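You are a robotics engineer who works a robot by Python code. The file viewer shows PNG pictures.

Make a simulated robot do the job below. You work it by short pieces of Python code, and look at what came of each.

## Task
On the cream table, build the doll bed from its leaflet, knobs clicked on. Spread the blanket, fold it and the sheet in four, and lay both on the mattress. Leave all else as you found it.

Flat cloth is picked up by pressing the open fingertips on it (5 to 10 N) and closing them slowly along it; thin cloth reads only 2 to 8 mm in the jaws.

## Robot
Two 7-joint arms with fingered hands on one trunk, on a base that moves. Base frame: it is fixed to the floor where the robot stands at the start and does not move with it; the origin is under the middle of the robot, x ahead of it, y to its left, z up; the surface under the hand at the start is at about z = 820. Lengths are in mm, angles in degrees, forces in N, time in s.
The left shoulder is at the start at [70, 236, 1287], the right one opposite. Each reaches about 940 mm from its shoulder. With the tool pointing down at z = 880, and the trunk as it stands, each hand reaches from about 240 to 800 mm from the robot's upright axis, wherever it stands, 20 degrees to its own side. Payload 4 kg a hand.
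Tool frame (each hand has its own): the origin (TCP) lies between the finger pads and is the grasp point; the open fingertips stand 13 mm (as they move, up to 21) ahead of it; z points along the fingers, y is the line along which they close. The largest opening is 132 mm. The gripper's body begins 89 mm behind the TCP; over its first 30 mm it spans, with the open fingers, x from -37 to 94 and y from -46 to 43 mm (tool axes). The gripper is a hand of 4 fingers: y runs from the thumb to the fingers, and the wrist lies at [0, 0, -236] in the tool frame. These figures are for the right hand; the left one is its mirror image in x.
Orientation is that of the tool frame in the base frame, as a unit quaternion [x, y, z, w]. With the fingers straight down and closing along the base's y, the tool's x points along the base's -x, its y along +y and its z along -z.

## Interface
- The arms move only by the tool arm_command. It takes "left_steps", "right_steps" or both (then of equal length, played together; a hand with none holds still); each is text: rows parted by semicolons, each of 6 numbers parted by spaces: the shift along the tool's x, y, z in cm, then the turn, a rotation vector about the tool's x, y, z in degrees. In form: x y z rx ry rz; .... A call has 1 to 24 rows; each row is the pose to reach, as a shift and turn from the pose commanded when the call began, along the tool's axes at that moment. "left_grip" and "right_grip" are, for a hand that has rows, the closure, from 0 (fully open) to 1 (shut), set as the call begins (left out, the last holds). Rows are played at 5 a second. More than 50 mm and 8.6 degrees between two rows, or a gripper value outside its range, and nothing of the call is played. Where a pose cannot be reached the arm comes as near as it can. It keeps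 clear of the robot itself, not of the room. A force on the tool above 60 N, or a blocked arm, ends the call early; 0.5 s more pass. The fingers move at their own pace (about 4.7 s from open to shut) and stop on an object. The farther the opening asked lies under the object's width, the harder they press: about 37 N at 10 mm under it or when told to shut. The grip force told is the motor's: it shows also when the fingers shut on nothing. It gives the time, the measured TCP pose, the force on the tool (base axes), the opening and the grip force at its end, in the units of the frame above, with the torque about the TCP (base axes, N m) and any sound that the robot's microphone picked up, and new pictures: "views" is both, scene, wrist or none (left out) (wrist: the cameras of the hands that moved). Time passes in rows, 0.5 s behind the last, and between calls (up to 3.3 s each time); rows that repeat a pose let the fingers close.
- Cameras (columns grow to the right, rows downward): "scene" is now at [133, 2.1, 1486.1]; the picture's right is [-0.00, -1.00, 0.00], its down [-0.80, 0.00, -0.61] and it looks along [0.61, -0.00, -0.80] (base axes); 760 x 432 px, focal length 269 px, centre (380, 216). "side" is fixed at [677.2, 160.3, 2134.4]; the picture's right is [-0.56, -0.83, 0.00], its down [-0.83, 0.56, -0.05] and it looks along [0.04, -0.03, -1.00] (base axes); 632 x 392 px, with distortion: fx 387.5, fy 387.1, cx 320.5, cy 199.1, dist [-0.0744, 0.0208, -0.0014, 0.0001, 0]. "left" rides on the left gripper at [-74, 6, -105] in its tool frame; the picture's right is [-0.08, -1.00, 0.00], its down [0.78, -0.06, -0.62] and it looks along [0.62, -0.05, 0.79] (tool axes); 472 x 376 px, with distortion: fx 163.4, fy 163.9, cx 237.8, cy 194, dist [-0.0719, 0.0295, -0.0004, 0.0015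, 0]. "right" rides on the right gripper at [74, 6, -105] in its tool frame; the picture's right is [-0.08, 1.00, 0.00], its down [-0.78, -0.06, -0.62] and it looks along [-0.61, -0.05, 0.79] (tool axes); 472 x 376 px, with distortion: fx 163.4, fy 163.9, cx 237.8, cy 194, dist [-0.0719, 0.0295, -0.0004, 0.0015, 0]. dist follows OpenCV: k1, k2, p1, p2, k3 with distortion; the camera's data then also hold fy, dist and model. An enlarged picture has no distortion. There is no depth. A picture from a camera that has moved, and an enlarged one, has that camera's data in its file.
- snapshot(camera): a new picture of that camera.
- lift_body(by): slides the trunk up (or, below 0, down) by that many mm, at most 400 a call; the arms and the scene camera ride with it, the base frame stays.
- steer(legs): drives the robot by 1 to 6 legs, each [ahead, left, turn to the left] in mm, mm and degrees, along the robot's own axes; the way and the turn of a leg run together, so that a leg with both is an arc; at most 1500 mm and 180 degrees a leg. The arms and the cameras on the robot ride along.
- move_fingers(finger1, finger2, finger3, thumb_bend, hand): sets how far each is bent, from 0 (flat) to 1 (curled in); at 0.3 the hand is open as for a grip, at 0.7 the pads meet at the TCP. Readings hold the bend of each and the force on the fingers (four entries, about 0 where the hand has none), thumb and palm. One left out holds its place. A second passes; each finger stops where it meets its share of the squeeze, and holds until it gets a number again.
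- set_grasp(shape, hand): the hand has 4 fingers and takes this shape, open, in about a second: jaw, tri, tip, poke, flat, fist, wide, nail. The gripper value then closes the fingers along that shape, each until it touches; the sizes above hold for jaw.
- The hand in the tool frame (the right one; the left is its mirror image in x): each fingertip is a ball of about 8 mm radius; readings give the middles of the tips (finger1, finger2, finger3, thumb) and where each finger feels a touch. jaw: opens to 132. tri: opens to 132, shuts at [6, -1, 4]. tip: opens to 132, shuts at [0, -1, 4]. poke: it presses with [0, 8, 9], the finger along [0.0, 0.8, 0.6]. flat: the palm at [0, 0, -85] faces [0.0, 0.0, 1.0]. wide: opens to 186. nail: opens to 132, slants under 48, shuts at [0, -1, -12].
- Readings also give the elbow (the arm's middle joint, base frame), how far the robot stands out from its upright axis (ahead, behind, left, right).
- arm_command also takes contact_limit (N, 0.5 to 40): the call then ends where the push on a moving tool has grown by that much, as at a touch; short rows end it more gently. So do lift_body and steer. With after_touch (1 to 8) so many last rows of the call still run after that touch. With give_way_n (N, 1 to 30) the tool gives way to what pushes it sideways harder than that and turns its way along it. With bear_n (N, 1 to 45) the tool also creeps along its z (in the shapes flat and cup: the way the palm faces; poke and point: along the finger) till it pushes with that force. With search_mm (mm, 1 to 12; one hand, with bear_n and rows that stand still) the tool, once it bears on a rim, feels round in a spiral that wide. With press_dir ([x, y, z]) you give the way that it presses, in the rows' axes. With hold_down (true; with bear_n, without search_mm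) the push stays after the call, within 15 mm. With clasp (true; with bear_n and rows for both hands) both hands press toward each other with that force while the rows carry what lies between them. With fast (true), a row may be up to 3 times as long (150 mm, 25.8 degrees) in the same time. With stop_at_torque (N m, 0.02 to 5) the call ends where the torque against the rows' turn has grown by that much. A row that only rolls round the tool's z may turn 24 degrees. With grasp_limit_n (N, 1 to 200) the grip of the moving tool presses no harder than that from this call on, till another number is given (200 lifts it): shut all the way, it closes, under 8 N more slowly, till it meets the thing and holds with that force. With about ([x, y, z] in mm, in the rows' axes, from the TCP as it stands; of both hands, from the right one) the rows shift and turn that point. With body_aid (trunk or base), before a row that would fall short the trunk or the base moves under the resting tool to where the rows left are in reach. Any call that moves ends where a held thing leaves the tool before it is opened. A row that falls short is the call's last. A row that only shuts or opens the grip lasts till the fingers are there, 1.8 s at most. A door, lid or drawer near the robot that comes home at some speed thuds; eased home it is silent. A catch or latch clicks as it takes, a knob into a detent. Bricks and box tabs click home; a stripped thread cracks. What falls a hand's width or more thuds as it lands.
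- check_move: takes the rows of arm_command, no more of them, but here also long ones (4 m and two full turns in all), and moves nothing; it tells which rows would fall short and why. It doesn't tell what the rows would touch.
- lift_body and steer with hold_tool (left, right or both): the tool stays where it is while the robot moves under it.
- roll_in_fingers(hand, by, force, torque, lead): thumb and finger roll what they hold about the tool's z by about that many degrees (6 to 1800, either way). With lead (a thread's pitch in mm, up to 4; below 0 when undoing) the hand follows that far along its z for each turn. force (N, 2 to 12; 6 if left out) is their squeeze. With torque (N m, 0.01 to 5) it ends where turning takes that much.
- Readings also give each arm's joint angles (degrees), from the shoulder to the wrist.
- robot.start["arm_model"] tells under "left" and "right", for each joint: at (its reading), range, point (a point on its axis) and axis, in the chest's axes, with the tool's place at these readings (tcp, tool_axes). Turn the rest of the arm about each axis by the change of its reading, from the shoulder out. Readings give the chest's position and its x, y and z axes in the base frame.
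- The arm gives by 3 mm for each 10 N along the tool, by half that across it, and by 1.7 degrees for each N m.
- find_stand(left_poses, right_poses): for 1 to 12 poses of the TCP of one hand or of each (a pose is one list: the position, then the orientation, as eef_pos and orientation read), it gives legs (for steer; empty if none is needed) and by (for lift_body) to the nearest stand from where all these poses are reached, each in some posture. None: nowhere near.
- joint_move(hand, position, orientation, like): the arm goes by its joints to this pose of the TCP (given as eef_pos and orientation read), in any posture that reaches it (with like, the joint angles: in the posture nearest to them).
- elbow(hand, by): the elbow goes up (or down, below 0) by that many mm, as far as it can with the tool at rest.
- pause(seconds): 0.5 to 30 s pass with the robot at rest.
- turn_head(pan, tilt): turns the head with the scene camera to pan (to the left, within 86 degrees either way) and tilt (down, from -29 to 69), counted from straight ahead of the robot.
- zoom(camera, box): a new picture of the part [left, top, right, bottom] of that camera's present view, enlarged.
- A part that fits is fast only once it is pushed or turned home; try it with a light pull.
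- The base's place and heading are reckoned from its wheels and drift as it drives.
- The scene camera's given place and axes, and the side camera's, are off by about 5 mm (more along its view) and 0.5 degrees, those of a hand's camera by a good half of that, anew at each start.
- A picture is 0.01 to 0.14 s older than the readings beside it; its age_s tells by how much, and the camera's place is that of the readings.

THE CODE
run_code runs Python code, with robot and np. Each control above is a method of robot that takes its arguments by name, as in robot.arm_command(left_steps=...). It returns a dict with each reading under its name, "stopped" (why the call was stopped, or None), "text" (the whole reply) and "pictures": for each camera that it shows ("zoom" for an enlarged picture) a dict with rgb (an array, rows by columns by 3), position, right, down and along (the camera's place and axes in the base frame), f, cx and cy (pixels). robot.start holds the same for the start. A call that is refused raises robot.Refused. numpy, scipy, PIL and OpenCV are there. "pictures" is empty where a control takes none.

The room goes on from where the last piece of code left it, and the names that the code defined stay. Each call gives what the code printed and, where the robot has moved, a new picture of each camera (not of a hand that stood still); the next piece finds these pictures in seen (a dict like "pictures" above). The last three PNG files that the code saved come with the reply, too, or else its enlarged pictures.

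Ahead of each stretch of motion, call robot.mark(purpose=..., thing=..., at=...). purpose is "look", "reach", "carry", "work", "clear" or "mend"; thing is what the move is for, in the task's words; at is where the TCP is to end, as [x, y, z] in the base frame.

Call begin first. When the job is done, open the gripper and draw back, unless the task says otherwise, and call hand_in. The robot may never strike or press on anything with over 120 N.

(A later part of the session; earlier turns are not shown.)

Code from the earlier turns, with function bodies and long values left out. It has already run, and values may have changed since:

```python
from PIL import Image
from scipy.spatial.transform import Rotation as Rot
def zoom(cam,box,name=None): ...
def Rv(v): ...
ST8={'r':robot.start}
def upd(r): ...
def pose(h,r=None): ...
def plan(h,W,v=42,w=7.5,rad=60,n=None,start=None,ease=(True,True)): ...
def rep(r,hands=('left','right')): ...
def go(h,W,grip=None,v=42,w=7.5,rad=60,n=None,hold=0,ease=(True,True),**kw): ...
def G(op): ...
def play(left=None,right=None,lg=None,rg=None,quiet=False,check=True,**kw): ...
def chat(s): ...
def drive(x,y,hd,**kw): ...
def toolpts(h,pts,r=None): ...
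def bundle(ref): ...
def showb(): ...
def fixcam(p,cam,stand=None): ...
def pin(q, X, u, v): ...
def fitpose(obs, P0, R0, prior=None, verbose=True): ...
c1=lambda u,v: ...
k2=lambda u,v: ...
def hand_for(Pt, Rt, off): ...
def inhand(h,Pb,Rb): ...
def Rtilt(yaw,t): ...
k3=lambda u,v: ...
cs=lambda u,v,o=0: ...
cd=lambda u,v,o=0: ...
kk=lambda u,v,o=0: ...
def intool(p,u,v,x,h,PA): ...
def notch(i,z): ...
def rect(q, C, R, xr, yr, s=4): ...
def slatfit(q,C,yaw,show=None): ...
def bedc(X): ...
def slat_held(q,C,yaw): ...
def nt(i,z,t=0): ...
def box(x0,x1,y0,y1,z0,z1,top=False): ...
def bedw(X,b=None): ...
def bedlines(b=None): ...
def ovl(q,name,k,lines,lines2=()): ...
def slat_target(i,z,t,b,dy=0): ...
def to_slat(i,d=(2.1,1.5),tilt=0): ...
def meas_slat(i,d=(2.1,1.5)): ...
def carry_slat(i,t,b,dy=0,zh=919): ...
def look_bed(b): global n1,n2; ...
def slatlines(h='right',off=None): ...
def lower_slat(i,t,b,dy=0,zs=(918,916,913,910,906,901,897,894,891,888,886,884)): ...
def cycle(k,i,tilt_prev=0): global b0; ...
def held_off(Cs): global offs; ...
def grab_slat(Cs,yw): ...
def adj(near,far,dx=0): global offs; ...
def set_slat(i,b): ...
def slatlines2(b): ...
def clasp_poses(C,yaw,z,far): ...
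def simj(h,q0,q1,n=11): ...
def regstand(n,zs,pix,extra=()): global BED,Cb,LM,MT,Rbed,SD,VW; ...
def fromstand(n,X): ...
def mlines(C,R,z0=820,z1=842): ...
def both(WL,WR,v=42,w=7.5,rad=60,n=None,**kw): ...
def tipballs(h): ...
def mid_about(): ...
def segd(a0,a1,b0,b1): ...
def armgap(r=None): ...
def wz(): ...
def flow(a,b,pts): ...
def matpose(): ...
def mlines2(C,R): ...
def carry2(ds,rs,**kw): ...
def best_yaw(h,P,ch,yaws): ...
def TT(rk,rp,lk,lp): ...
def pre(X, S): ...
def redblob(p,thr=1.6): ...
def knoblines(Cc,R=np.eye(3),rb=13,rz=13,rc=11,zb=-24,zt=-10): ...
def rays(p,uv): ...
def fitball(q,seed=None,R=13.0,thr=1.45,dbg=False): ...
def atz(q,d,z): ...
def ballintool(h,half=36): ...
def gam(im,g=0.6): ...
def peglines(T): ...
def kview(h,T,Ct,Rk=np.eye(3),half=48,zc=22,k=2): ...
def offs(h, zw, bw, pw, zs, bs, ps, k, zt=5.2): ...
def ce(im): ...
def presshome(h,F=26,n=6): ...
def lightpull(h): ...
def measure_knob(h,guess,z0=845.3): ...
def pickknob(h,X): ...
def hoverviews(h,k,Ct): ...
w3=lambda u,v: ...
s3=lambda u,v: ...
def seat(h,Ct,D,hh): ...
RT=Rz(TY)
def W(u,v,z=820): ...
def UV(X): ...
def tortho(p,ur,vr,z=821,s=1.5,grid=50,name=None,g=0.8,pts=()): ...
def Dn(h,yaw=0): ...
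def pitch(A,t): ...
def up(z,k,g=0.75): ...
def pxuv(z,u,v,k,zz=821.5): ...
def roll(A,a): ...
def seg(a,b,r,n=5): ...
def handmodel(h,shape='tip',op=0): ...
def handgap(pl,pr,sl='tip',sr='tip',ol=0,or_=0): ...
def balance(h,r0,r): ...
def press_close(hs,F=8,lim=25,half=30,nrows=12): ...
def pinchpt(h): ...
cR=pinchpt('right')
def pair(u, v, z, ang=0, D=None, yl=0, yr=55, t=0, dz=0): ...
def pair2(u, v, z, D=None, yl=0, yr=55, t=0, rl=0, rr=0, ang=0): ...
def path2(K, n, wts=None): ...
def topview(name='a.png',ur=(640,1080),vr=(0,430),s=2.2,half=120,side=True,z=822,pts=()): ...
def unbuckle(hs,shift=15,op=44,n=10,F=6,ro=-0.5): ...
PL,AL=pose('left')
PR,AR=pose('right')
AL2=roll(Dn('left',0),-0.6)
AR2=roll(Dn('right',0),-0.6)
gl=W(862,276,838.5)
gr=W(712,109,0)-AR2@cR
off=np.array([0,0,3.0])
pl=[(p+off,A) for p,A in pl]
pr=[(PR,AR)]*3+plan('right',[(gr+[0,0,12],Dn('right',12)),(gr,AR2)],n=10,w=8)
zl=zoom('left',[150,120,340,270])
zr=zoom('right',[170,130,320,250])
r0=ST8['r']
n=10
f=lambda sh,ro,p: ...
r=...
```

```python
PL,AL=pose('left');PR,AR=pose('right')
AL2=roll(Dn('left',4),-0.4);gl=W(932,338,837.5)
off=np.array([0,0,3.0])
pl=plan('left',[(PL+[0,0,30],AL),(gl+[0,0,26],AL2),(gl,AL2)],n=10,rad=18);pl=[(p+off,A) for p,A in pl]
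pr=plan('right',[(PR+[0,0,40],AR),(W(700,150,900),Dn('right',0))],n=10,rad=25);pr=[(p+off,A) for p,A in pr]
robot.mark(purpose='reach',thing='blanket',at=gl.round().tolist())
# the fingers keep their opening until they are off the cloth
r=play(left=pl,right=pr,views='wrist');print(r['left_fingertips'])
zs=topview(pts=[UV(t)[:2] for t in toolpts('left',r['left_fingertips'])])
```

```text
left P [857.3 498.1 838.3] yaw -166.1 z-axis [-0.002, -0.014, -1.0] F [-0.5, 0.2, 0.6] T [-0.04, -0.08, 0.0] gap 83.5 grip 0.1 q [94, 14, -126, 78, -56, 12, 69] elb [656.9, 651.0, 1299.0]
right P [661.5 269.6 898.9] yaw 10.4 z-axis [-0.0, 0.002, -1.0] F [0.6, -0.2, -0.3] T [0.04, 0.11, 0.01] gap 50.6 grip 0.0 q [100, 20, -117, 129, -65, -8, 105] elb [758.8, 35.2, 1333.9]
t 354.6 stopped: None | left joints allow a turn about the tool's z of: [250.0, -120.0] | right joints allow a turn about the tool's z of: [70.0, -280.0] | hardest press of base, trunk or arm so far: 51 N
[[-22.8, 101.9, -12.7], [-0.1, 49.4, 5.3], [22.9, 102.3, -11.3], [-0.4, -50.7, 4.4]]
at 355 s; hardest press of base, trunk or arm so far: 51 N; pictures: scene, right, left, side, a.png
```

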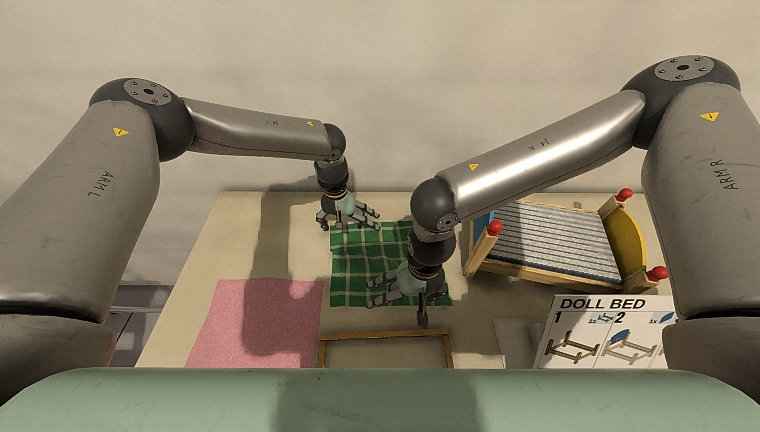

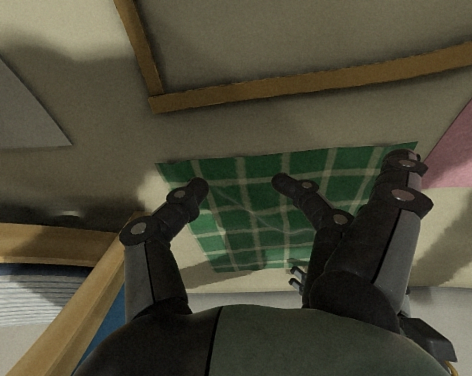

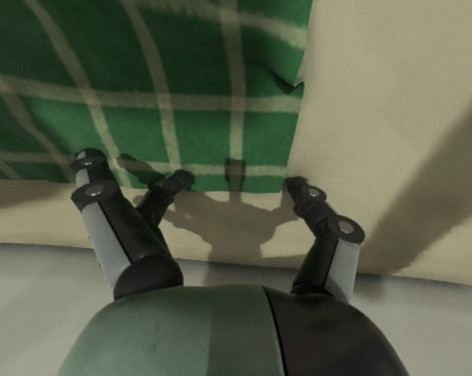

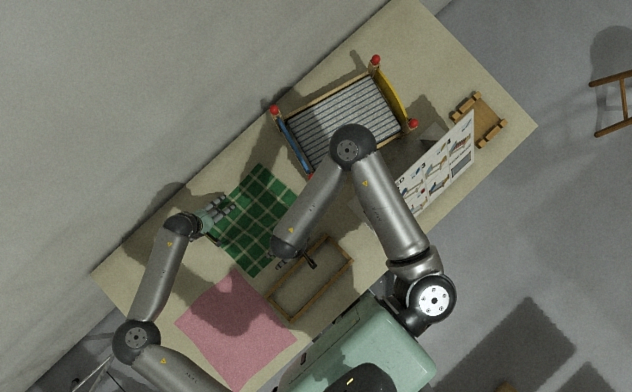

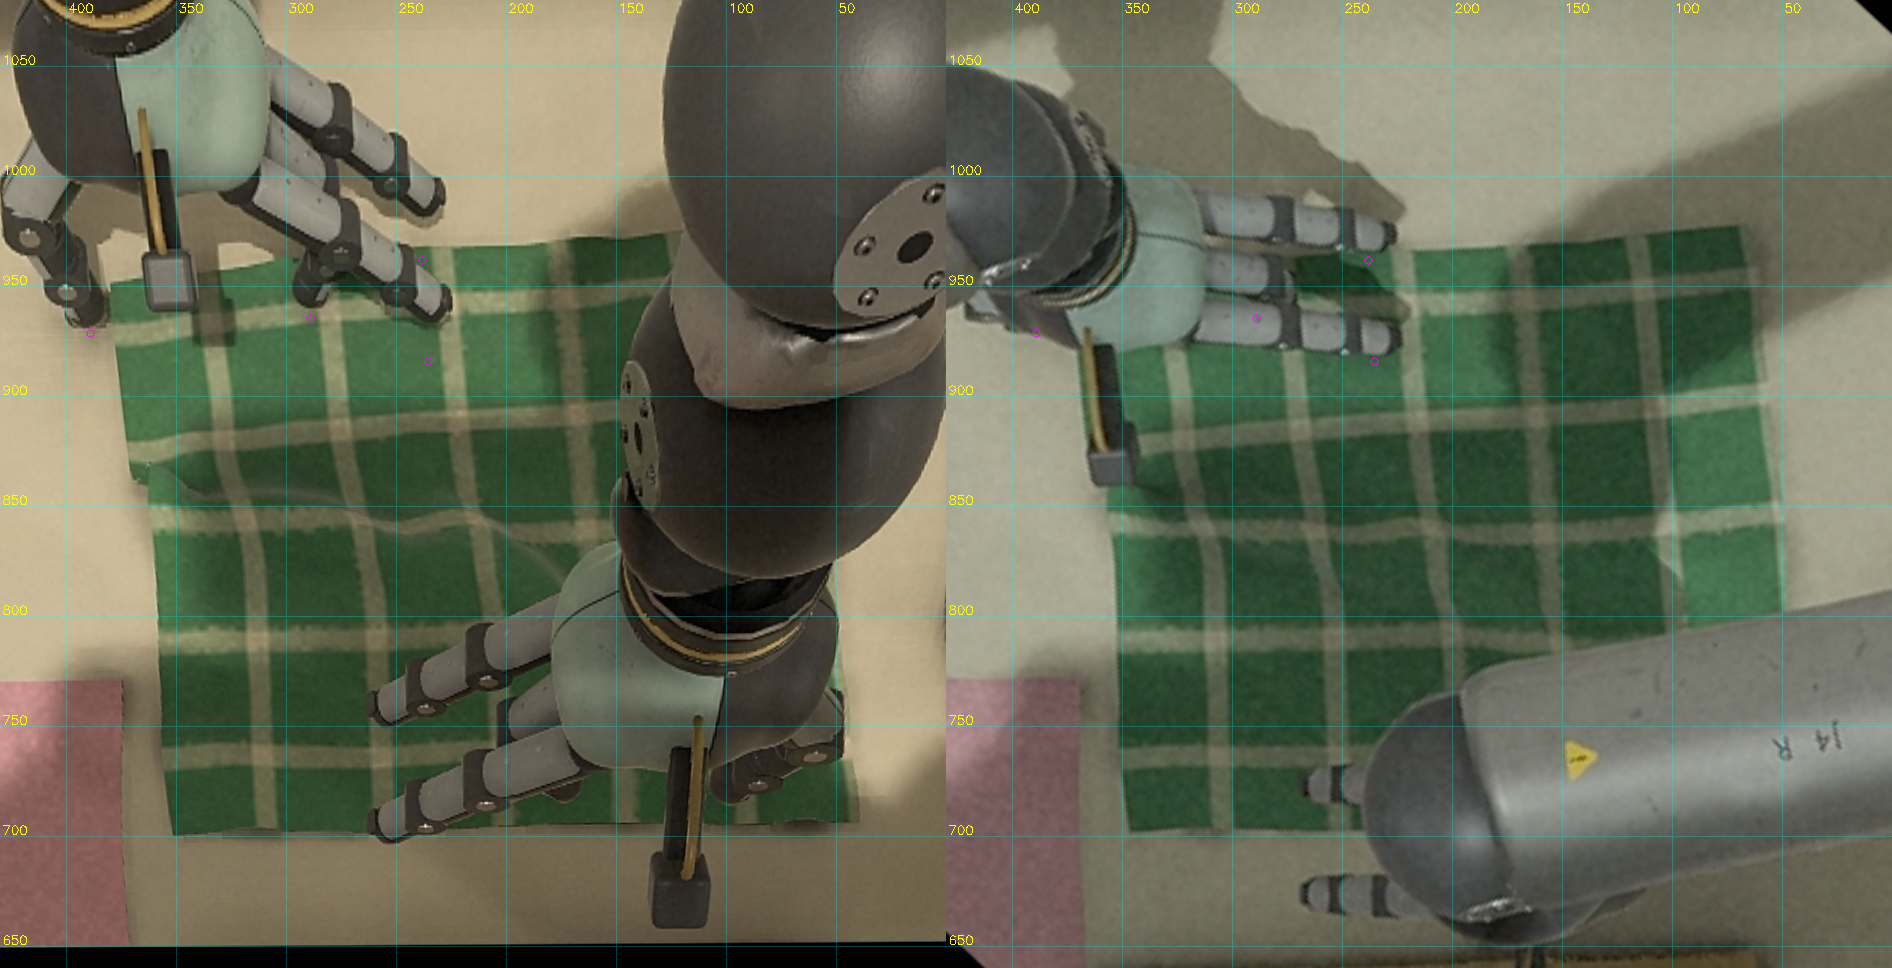

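```python
PL,AL=pose('left');g=PL+W(3,-24,-1.3)
r=go('left',[(g,AL)],v=12)
PL,AL=pose('left');A1=Rv([0,0,-4.8])@AL;g=PL+W(21.5,-14,0)
robot.mark(purpose='work',thing='blanket',at=g.round().tolist())
r=play(left=[(PL,AL)]*3+plan('left',[(g,A1)],n=6),bear_n=5,views='wrist')
zs=topview(pts=[UV(t)[:2] for t in toolpts('left',r['left_fingertips'])])
```

```text
left P [864.4 474.9 837.5] yaw -166.1 z-axis [-0.002, -0.014, -1.0] F [-0.4, 0.5, 0.3] T [-0.1, -0.06, 0.0] gap 83.5 grip 0.0 q [95, 10, -126, 76, -56, 13, 71] elb [663.9, 629.8, 1296.9]
t 355.7 stopped: None | left joints allow a turn about the tool's z of: [250.0, -120.0] | hardest press of base, trunk or arm so far: 51 N
left P [887.9 466.  833.5] yaw -170.2 z-axis [-0.003, -0.01, -1.0] F [-1.4, 0.7, 5.3] T [0.15, 0.02, 0.05] gap 81.9 grip 0.1 q [93, 6, -128, 67, -55, 17, 65] elb [671.1, 601.8, 1288.7]
t 357.8 stopped: None | left joints allow a turn about the tool's z of: [250.0, -130.0] | hardest press of base, trunk or arm so far: 51 N
at 358 s; hardest press of base, trunk or arm so far: 51 N; pictures: scene, left, side, a.png
```

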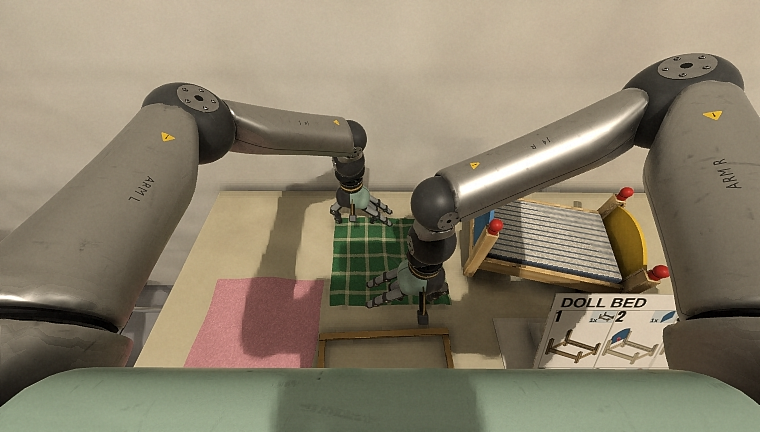

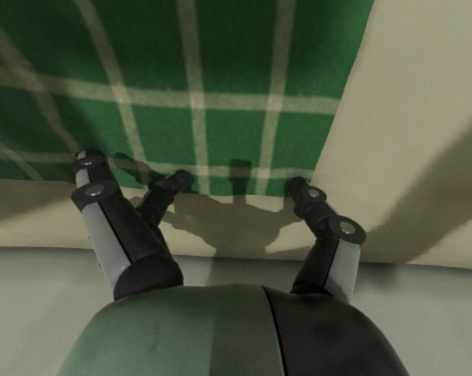

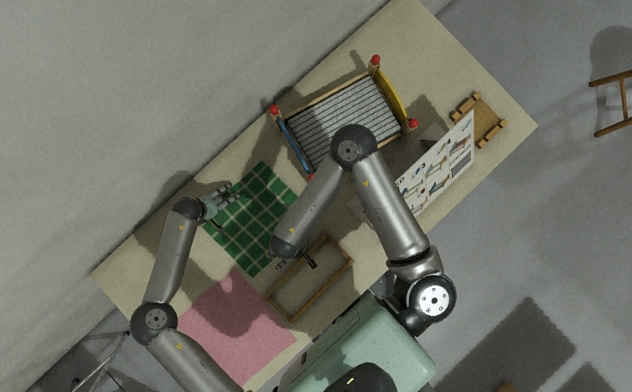

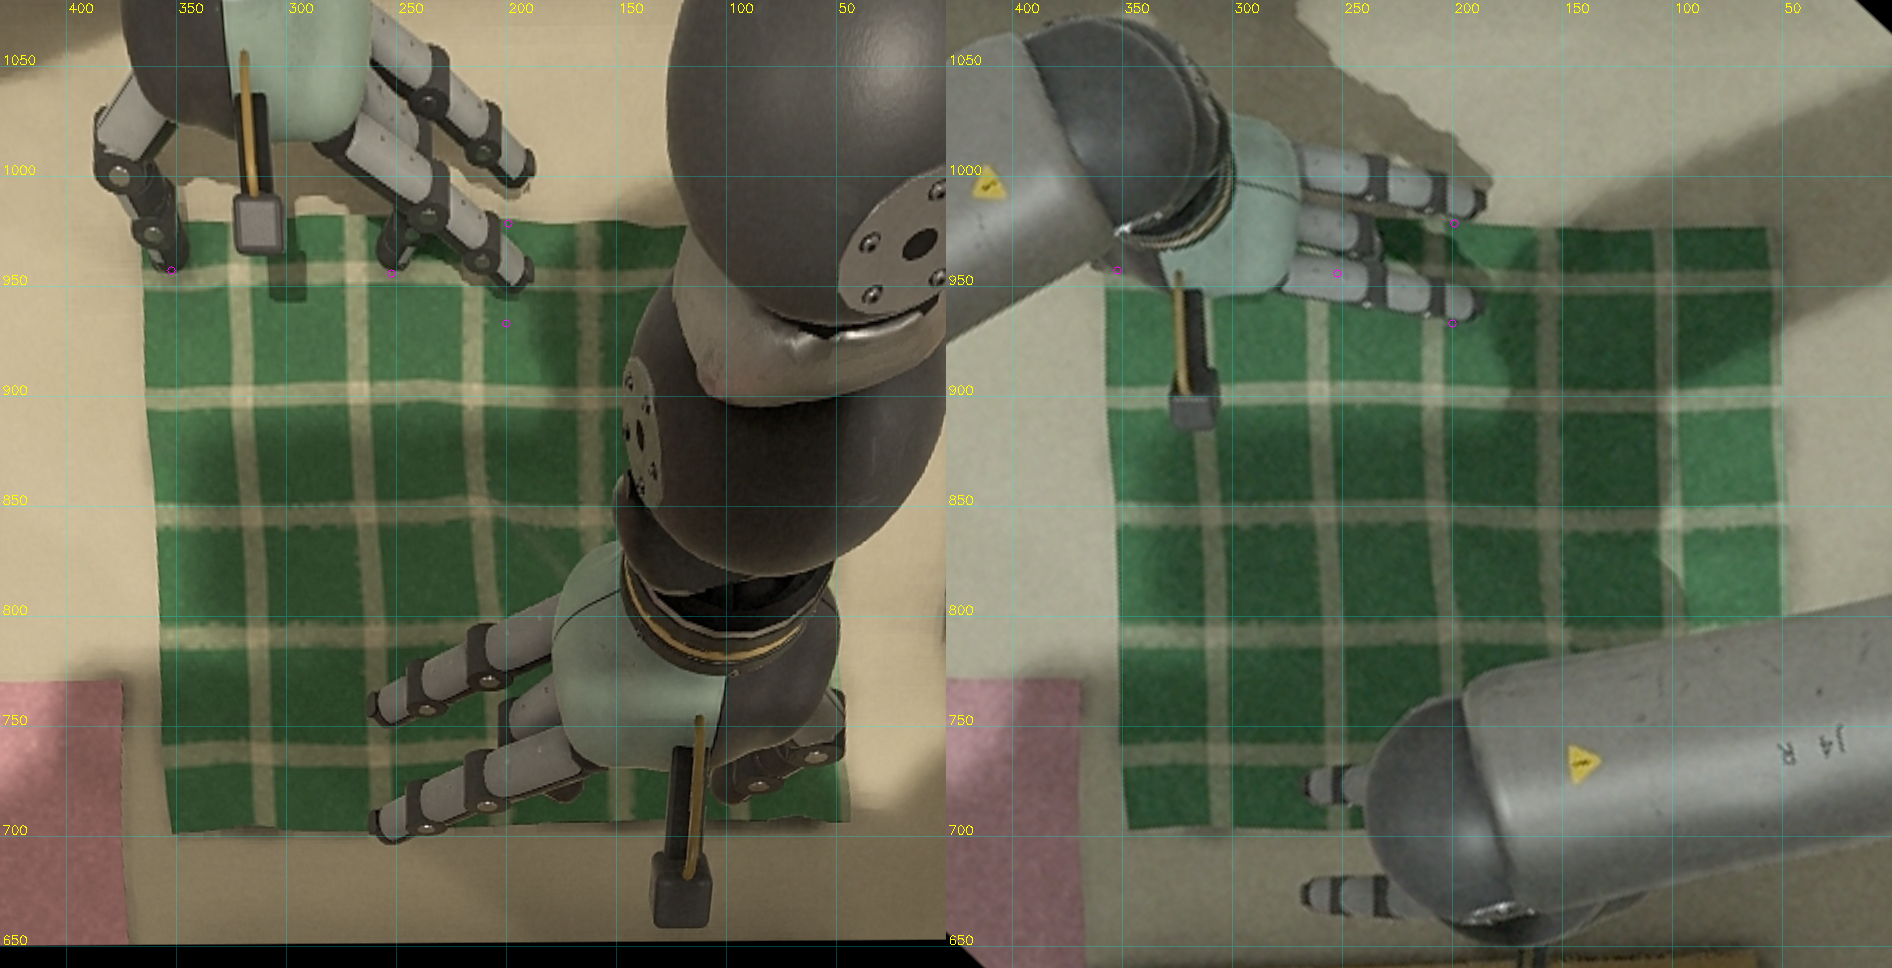

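```python
PL,AL=pose('left');PR,AR=pose('right')
AL2=roll(Dn('left',1),-0.4);AR2=roll(Dn('right',1),-0.4)
gl=W(967,211.5-2.7,880);gr=W(716,197.5+2.7,880)
pl=plan('left',[(PL+[0,0,32],AL),(gl,AL2)],n=7,rad=25);pl=[(p+[0,0,2.5],A) for p,A in pl]
pr=plan('right',[(gr,AR2)],n=7)
robot.mark(purpose='reach',thing='blanket',at=gl.round().tolist())
r=play(left=pl,right=pr,views='wrist');print(armgap())
r=upd(robot.pause(seconds=1.5))
def handview(h,ur,vr,s=3,half=150,z=822,g=0.65,grid=25):
    p=fixcam(robot.snapshot(camera=h)['pictures'][h],h)
    return tortho(p,ur,vr,z=z,s=s,grid=grid,g=g,pts=[UV(t)[:2] for t in toolpts(h,ST8['r'][h+'_fingertips'])[[1,3]]])
Image.fromarray(np.hstack([handview('left',(840,1040),(30,390),2.7),handview('right',(640,840),(20,380),2.7)])).save('b.png')
zs=topview()
```

```text
left P [914.3 375.6 881.4] yaw -169.4 z-axis [0.005, -0.014, -1.0] F [-0.2, 0.5, 0.5] T [-0.1, -0.02, 0.0] gap 81.9 grip 0.0 q [95, -7, -124, 56, -62, 23, 67] elb [678.9, 526.0, 1300.0]
right P [669.5 324.  879.4] yaw 11.0 z-axis [-0.01, -0.001, -1.0] F [0.5, 0.0, -0.1] T [0.0, 0.1, 0.0] gap 50.4 grip 0.1 q [97, 12, -116, 118, -65, -5, 104] elb [762.1, 88.1, 1316.8]
t 359.6 stopped: None | left joints allow a turn about the tool's z of: [260.0, -120.0] | right joints allow a turn about the tool's z of: [70.0, -280.0] | hardest press of base, trunk or arm so far: 51 N
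166
at 361 s; hardest press of base, trunk or arm so far: 51 N; pictures: scene, right, left, side, b.png, a.png
```

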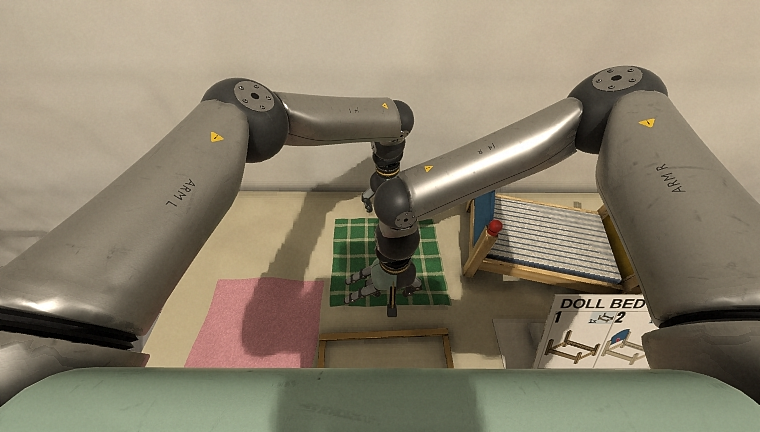

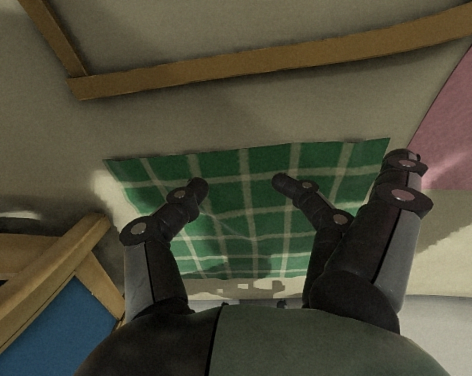

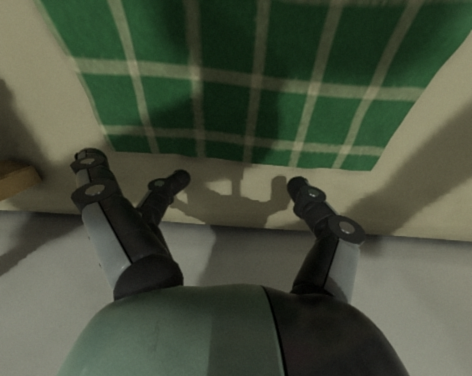

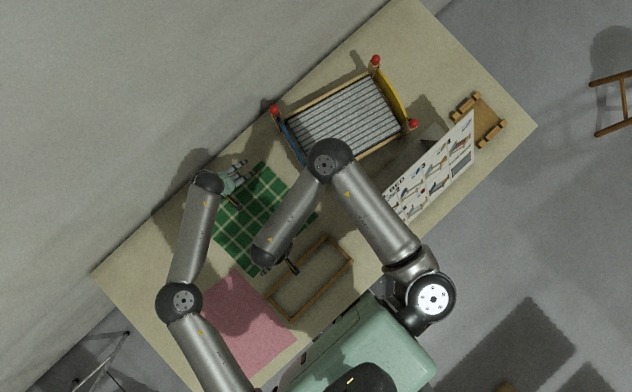

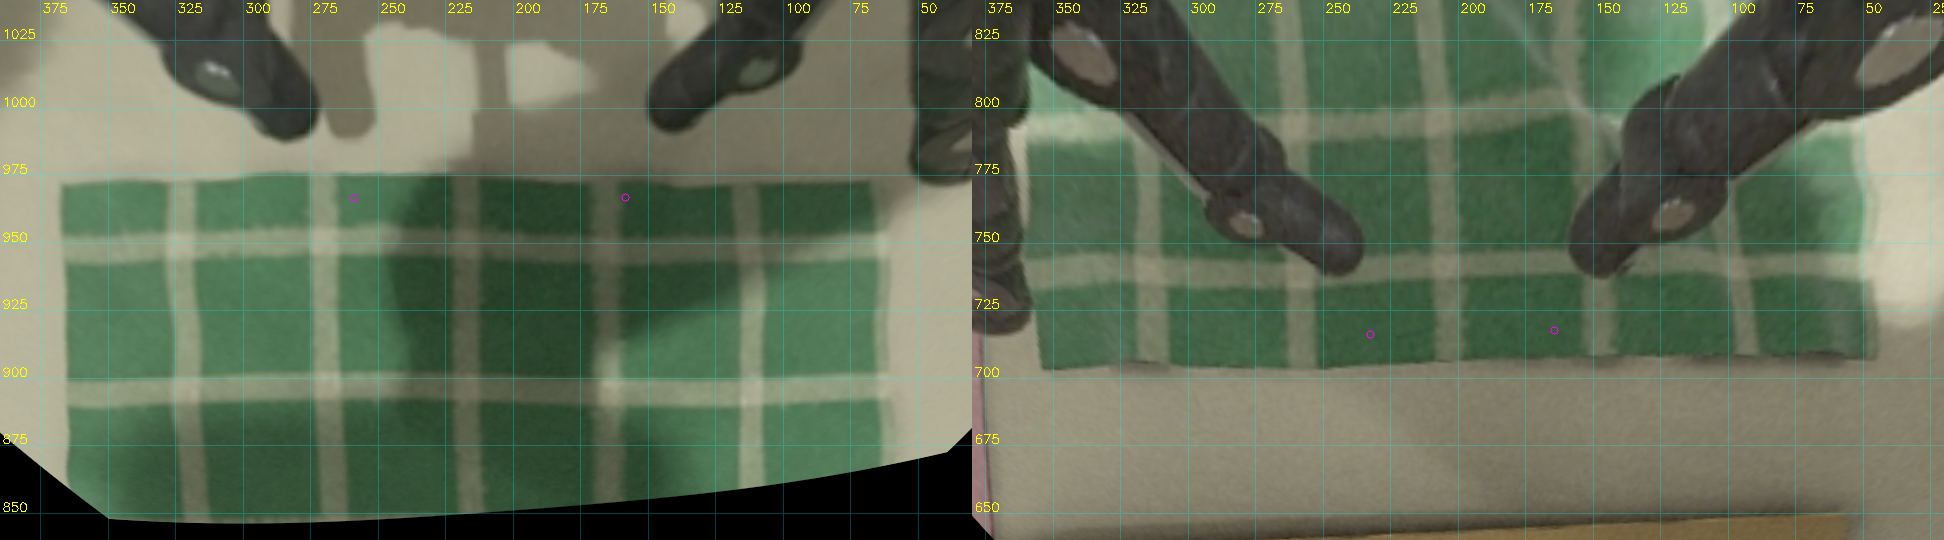

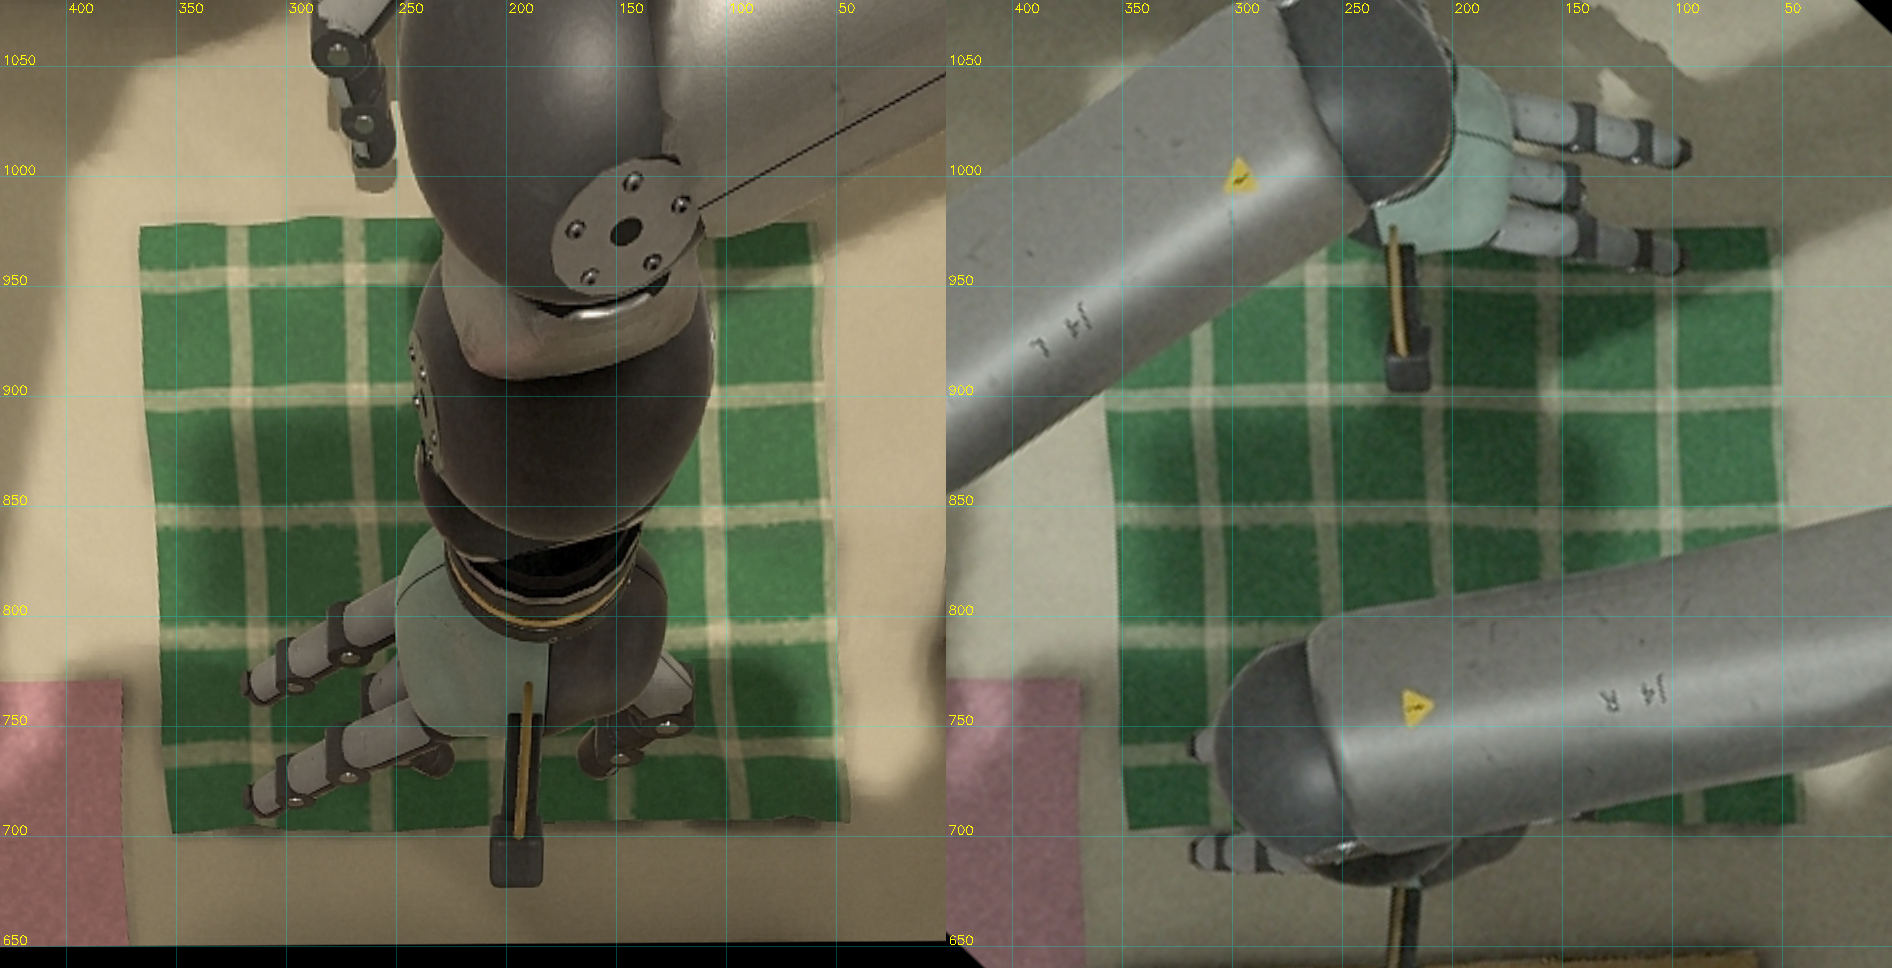

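```python
gl=W(965,211.3,836.5);gr=W(716.5,202.2,839.3)
PL,AL=pose('left');PR,AR=pose('right')
r=both([(gl,roll(Dn('left',1),-0.2))],[(gr,roll(Dn('right',1),-0.4))],n=9,lg=G(36),rg=G(36))
robot.mark(purpose='work',thing='blanket',at=gl.round().tolist())
r=press_close(['left','right'],half=27,nrows=12)
zl=zoom('left',[180,135,310,239]);zr=zoom('right',[175,130,305,234]);Image.fromarray(np.hstack([up(zl,2.0,0.6),up(zr,2.0,0.55)])).save('b.png')
```

```text
left P [912.3 379.2 836.5] yaw -168.4 z-axis [0.001, -0.006, -1.0] F [-0.4, 0.2, 0.4] T [-0.06, -0.06, 0.0] gap 35.2 grip 0.1 q [89, -9, -126, 50, -60, 22, 67] elb [678.1, 516.0, 1266.8]
right P [669.7 325.9 839.4] yaw 11.2 z-axis [-0.001, 0.008, -1.0] F [0.8, 0.1, -0.2] T [0.01, 0.14, 0.01] gap 35.9 grip 0.1 q [92, 10, -119, 115, -62, -10, 100] elb [763.0, 93.9, 1287.1]
t 363.7 stopped: None | left joints allow a turn about the tool's z of: [250.0, -130.0] | right joints allow a turn about the tool's z of: [70.0, -280.0] | hardest press of base, trunk or arm so far: 51 N
left P [912.  379.2 834.3] yaw -168.4 z-axis [0.004, -0.002, -1.0] F [-0.5, 0.4, 7.7] T [0.03, -0.01, 0.01] gap 36.3 grip 0.0 q [89, -9, -127, 50, -60, 22, 66] elb [678.1, 513.1, 1265.0]
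right P [669.6 326.  836.8] yaw 11.4 z-axis [0.006, 0.005, -1.0] F [1.0, -0.7, 9.7] T [-0.18, 0.07, 0.01] gap 36.8 grip 0.0 q [92, 10, -119, 114, -62, -10, 100] elb [762.0, 95.9, 1284.0]
t 364.9 stopped: None | left_mean force: [-0.47, 0.31, 5.41] | right_mean force: [1.2, -0.33, 6.16] | left joints allow a turn about the tool's z of: [250.0, -130.0] | right joints allow a turn about the tool's z of: [80.0, -280.0] | hardest press of base, trunk or arm so far: 51 N
left load at x -4 y -13, 7.3 N; roll 0.44
right load at x -3 y -19, 9.9 N; roll 0.64
left P [913.1 380.2 835.5] yaw -168.3 z-axis [0.003, 0.01, -1.0] F [-0.8, 1.2, 8.6] T [0.01, -0.08, 0.0] gap 0.0 grip 24.4 q [89, -10, -127, 49, -60, 22, 66] elb [677.2, 509.9, 1265.1]
right P [670.  327.1 837.3] yaw 11.3 z-axis [0.006, -0.001, -1.0] F [1.2, 0.7, 7.6] T [0.07, 0.13, 0.0] gap 1.2 grip 24.9 q [92, 10, -119, 114, -63, -10, 101] elb [761.9, 97.8, 1284.8]
t 367.8 stopped: None | left_mean force: [-0.72, 0.65, 8.56] | right_mean force: [0.97, -0.26, 8.01] | left joints allow a turn about the tool's z of: [250.0, -130.0] | right joints allow a turn about the tool's z of: [70.0, -280.0] | hardest press of base, trunk or arm so far: 51 N
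[0.0, 0.1, 0.0, 0.1, 0.0, 0.0] [[-22.9, 87.5, -0.7], [-0.8, 6.4, 4.3], [22.5, 90.2, -2.1], [-0.6, -10.0, 3.3]]
[0.0, 0.1, 0.0, 0.1, 0.1, 0.0] [[23.1, 89.8, -2.4], [0.3, 9.5, 4.7], [-23.4, 89.3, -2.1], [-0.1, -8.2, 2.7]]
at 368 s; hardest press of base, trunk or arm so far: 51 N; pictures: scene, right, left, side, b.png
```

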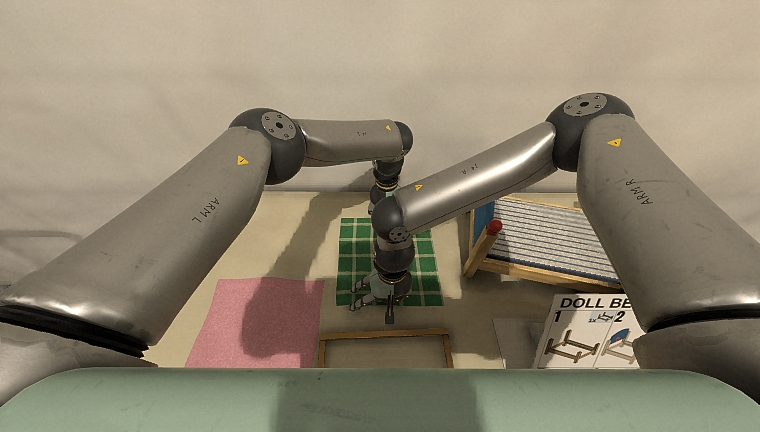

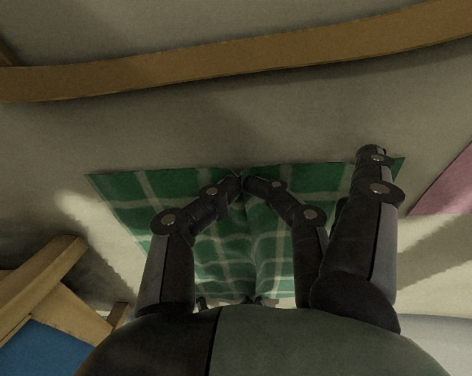

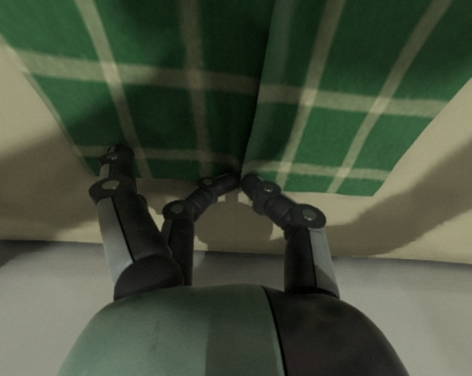

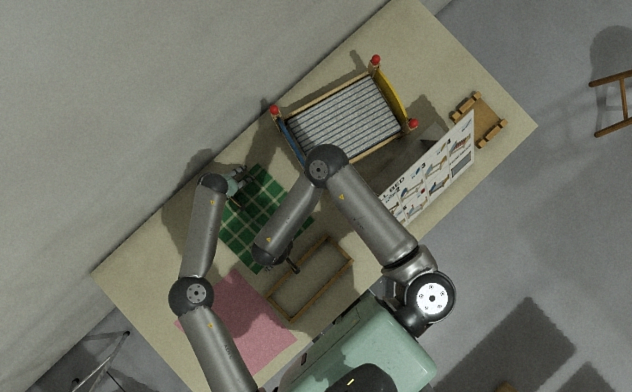

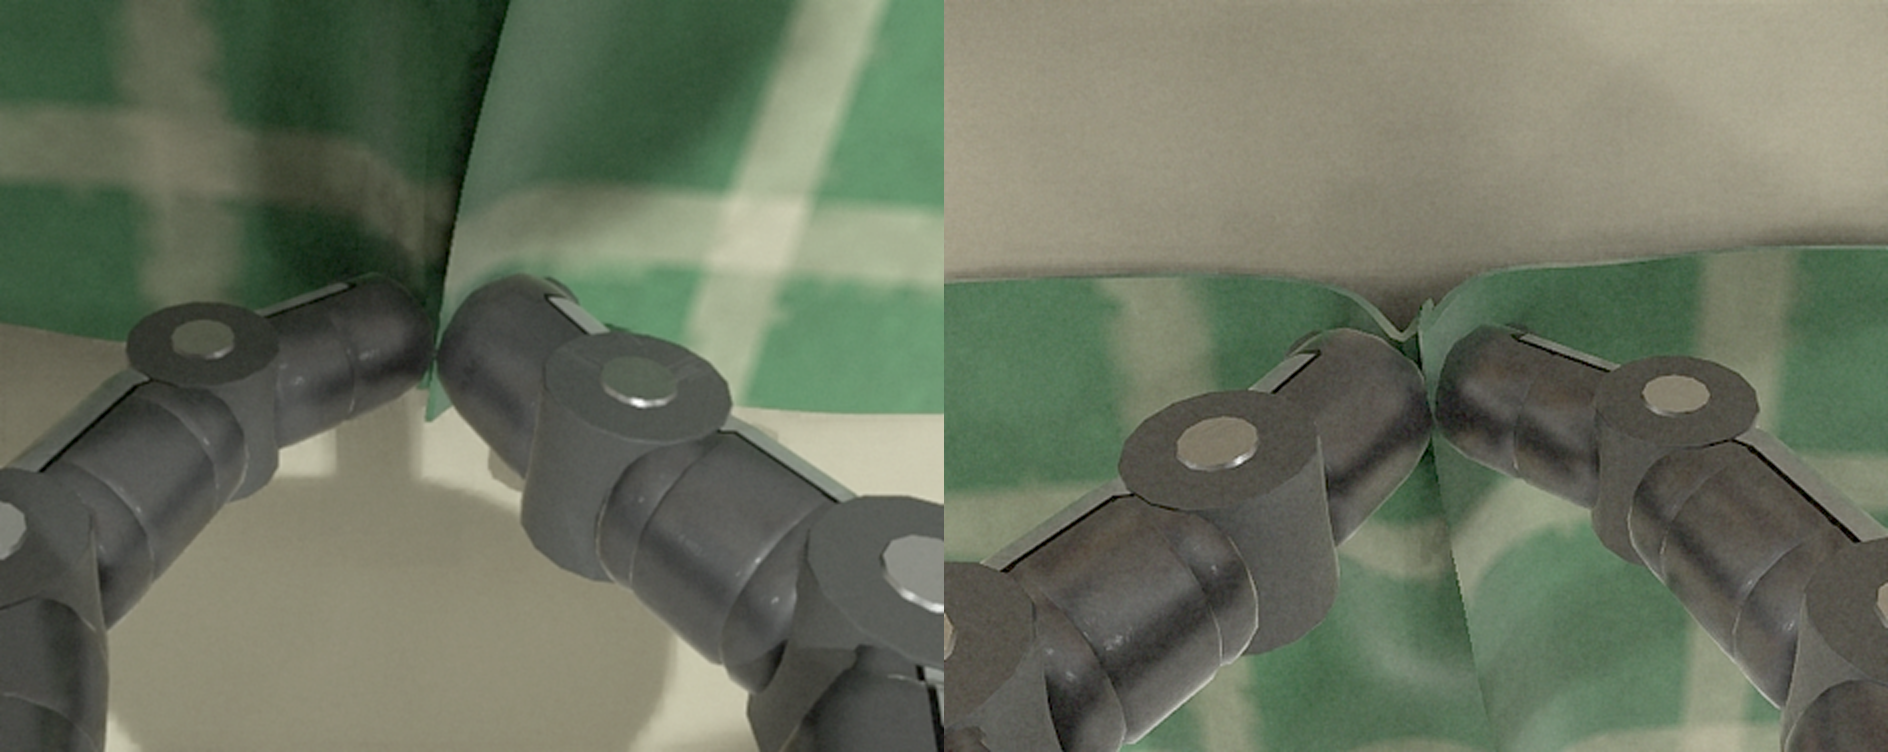

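```python
PL,AL=pose('left');PR,AR=pose('right');cL=pinchpt('left');cR=pinchpt('right')
a=UV(PL+AL@cL);b=UV(PR+AR@cR);Df=np.linalg.norm(a-b);print(a,b,Df)
um=(a[0]+b[0])/2
def pairU(u,v,z,D,lean=0):
    # far (left) and near (right) hand on a crease that runs along u
    out=[]
    for h,sg,c,dz in (('left',1,cL,-2),('right',-1,cR,0)):
        A=Rv(RT@np.array([-lean,0,0.]))@Dn(h,0);out.append((W(u+sg*D/2,v,z+dz)-A@c,A))
    return out
K=[pairU(um,204,900,Df),pairU(um,190,995,Df)]
pl,pr=path2(K,9);pl=[(p+[0,0,3.5],A) for p,A in pl];pr=[(p+[0,0,3.2],A) for p,A in pr]
robot.mark(purpose='work',thing='blanket',at=pr[-1][0].round().tolist())
r=play(left=pl,right=pr,views='both');print(armgap())
zl=zoom('left',[110,20,370,227]);zr=zoom('right',[140,90,340,249]);Image.fromarray(np.hstack([up(zl,2.0,0.6),up(zr,2.0,0.55)])).save('b.png')
```

```text
[965.3 214.3 831.7] [717.2 203.9 833.6] 248.247115464976
left P [917.3 355.9 997.1] yaw -169.8 z-axis [-0.001, -0.006, -1.0] F [-0.2, 0.1, 0.3] T [-0.04, -0.01, 0.0] gap 0.0 grip 25.1 q [105, -8, -118, 56, -72, 30, 65] elb [671.1, 513.0, 1364.1]
right P [671.7 312.4 997.6] yaw 10.6 z-axis [0.002, 0.0, -1.0] F [0.7, 0.0, -0.4] T [0.01, 0.1, 0.01] gap 0.9 grip 25.1 q [112, 16, -108, 128, -68, 10, 110] elb [742.0, 55.9, 1411.2]
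t 370.7 stopped: None | left joints allow a turn about the tool's z of: [260.0, -110.0] | right joints allow a turn about the tool's z of: [60.0, -290.0] | hardest press of base, trunk or arm so far: 51 N
171
at 371 s; hardest press of base, trunk or arm so far: 51 N; pictures: scene, right, left, side, b.png
```

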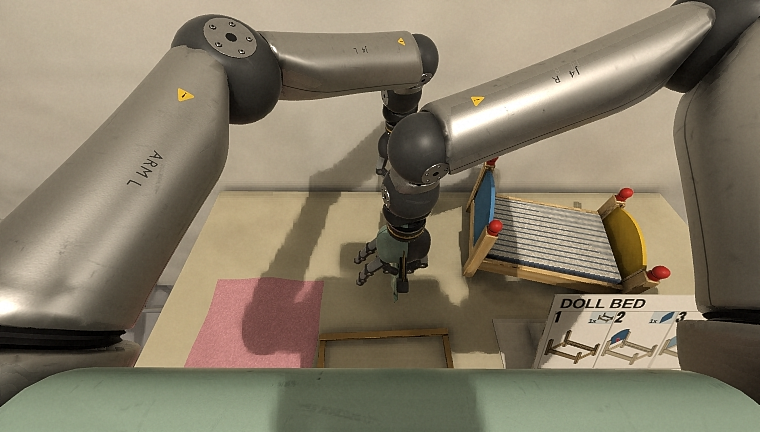

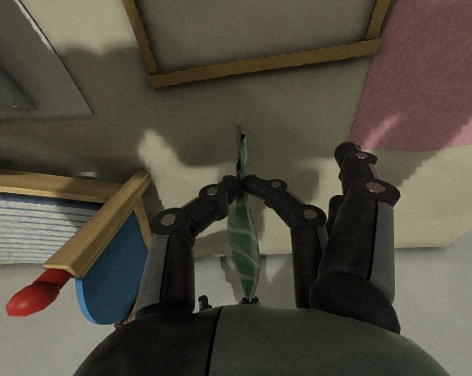

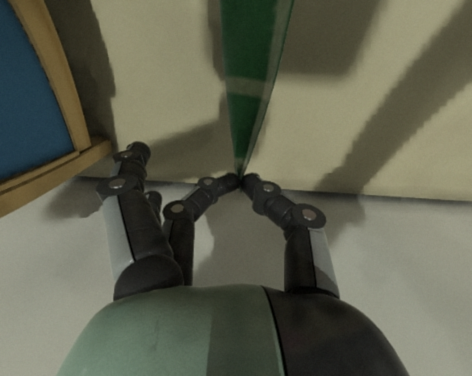

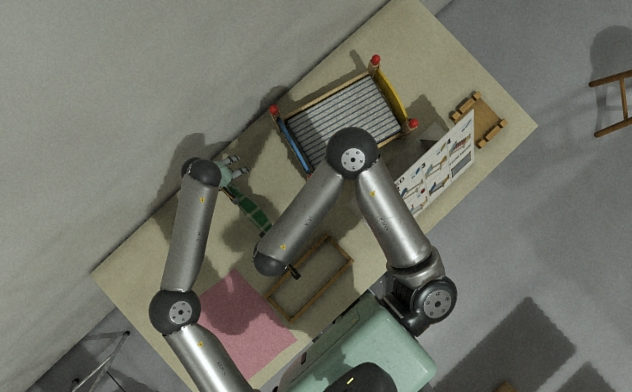

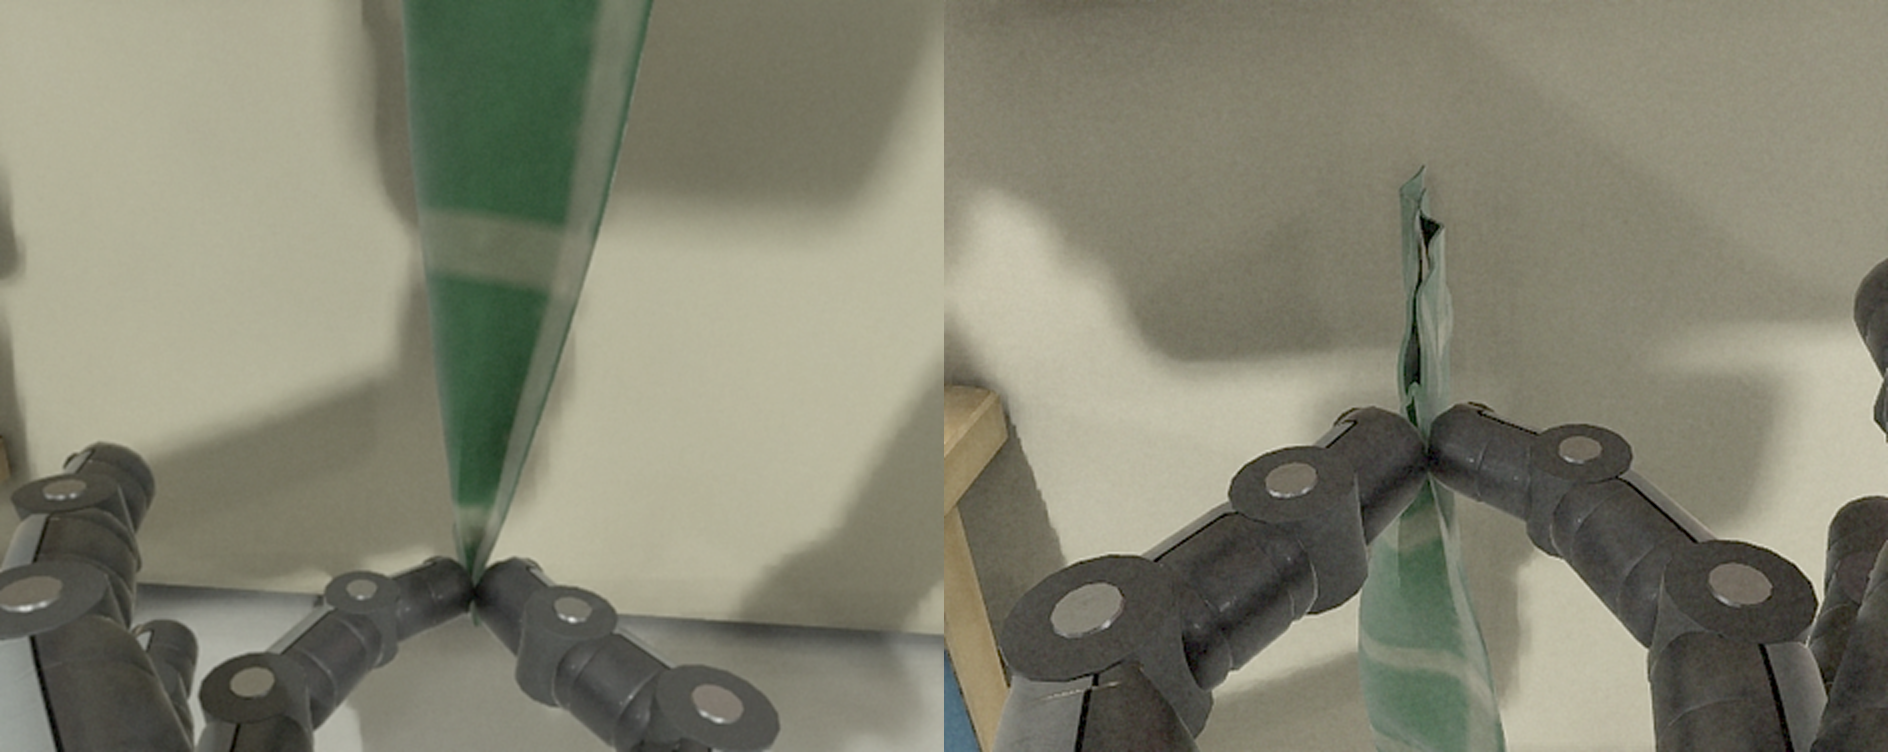

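```python
K=[pairU(um,v,z,Df) for v,z in [(197,973),(227,950),(282,905),(320,866),(340,838)]]
pl,pr=path2(K,14)
robot.mark(purpose='work',thing='blanket',at=pr[-1][0].round().tolist())
r=play(left=pl,right=pr,views='wrist')
zl=zoom('left',[60,20,370,267]);zr=zoom('right',[60,90,340,313]);Image.fromarray(np.hstack([up(zl,2.0,0.6),up(zr,2.0,0.55)])).save('b.png')
zs=topview()
```

```text
left P [890.9 504.7 840. ] yaw -169.9 z-axis [-0.006, -0.001, -1.0] F [-0.2, 0.2, 1.3] T [-0.06, -0.02, 0.0] gap 0.0 grip 24.6 q [93, 10, -125, 67, -58, 16, 60] elb [665.0, 626.8, 1288.0]
right P [646.6 461.5 842.7] yaw 10.0 z-axis [-0.002, -0.002, -1.0] F [0.5, 0.1, 0.2] T [0.0, 0.1, 0.01] gap 0.9 grip 24.6 q [93, -12, -117, 95, -62, 0, 107] elb [726.1, 224.9, 1290.0]
t 375.1 stopped: None | left joints allow a turn about the tool's z of: [240.0, -130.0] | right joints allow a turn about the tool's z of: [70.0, -110.0] | hardest press of base, trunk or arm so far: 51 N
at 375 s; hardest press of base, trunk or arm so far: 51 N; pictures: scene, right, left, side, b.png, a.png
```

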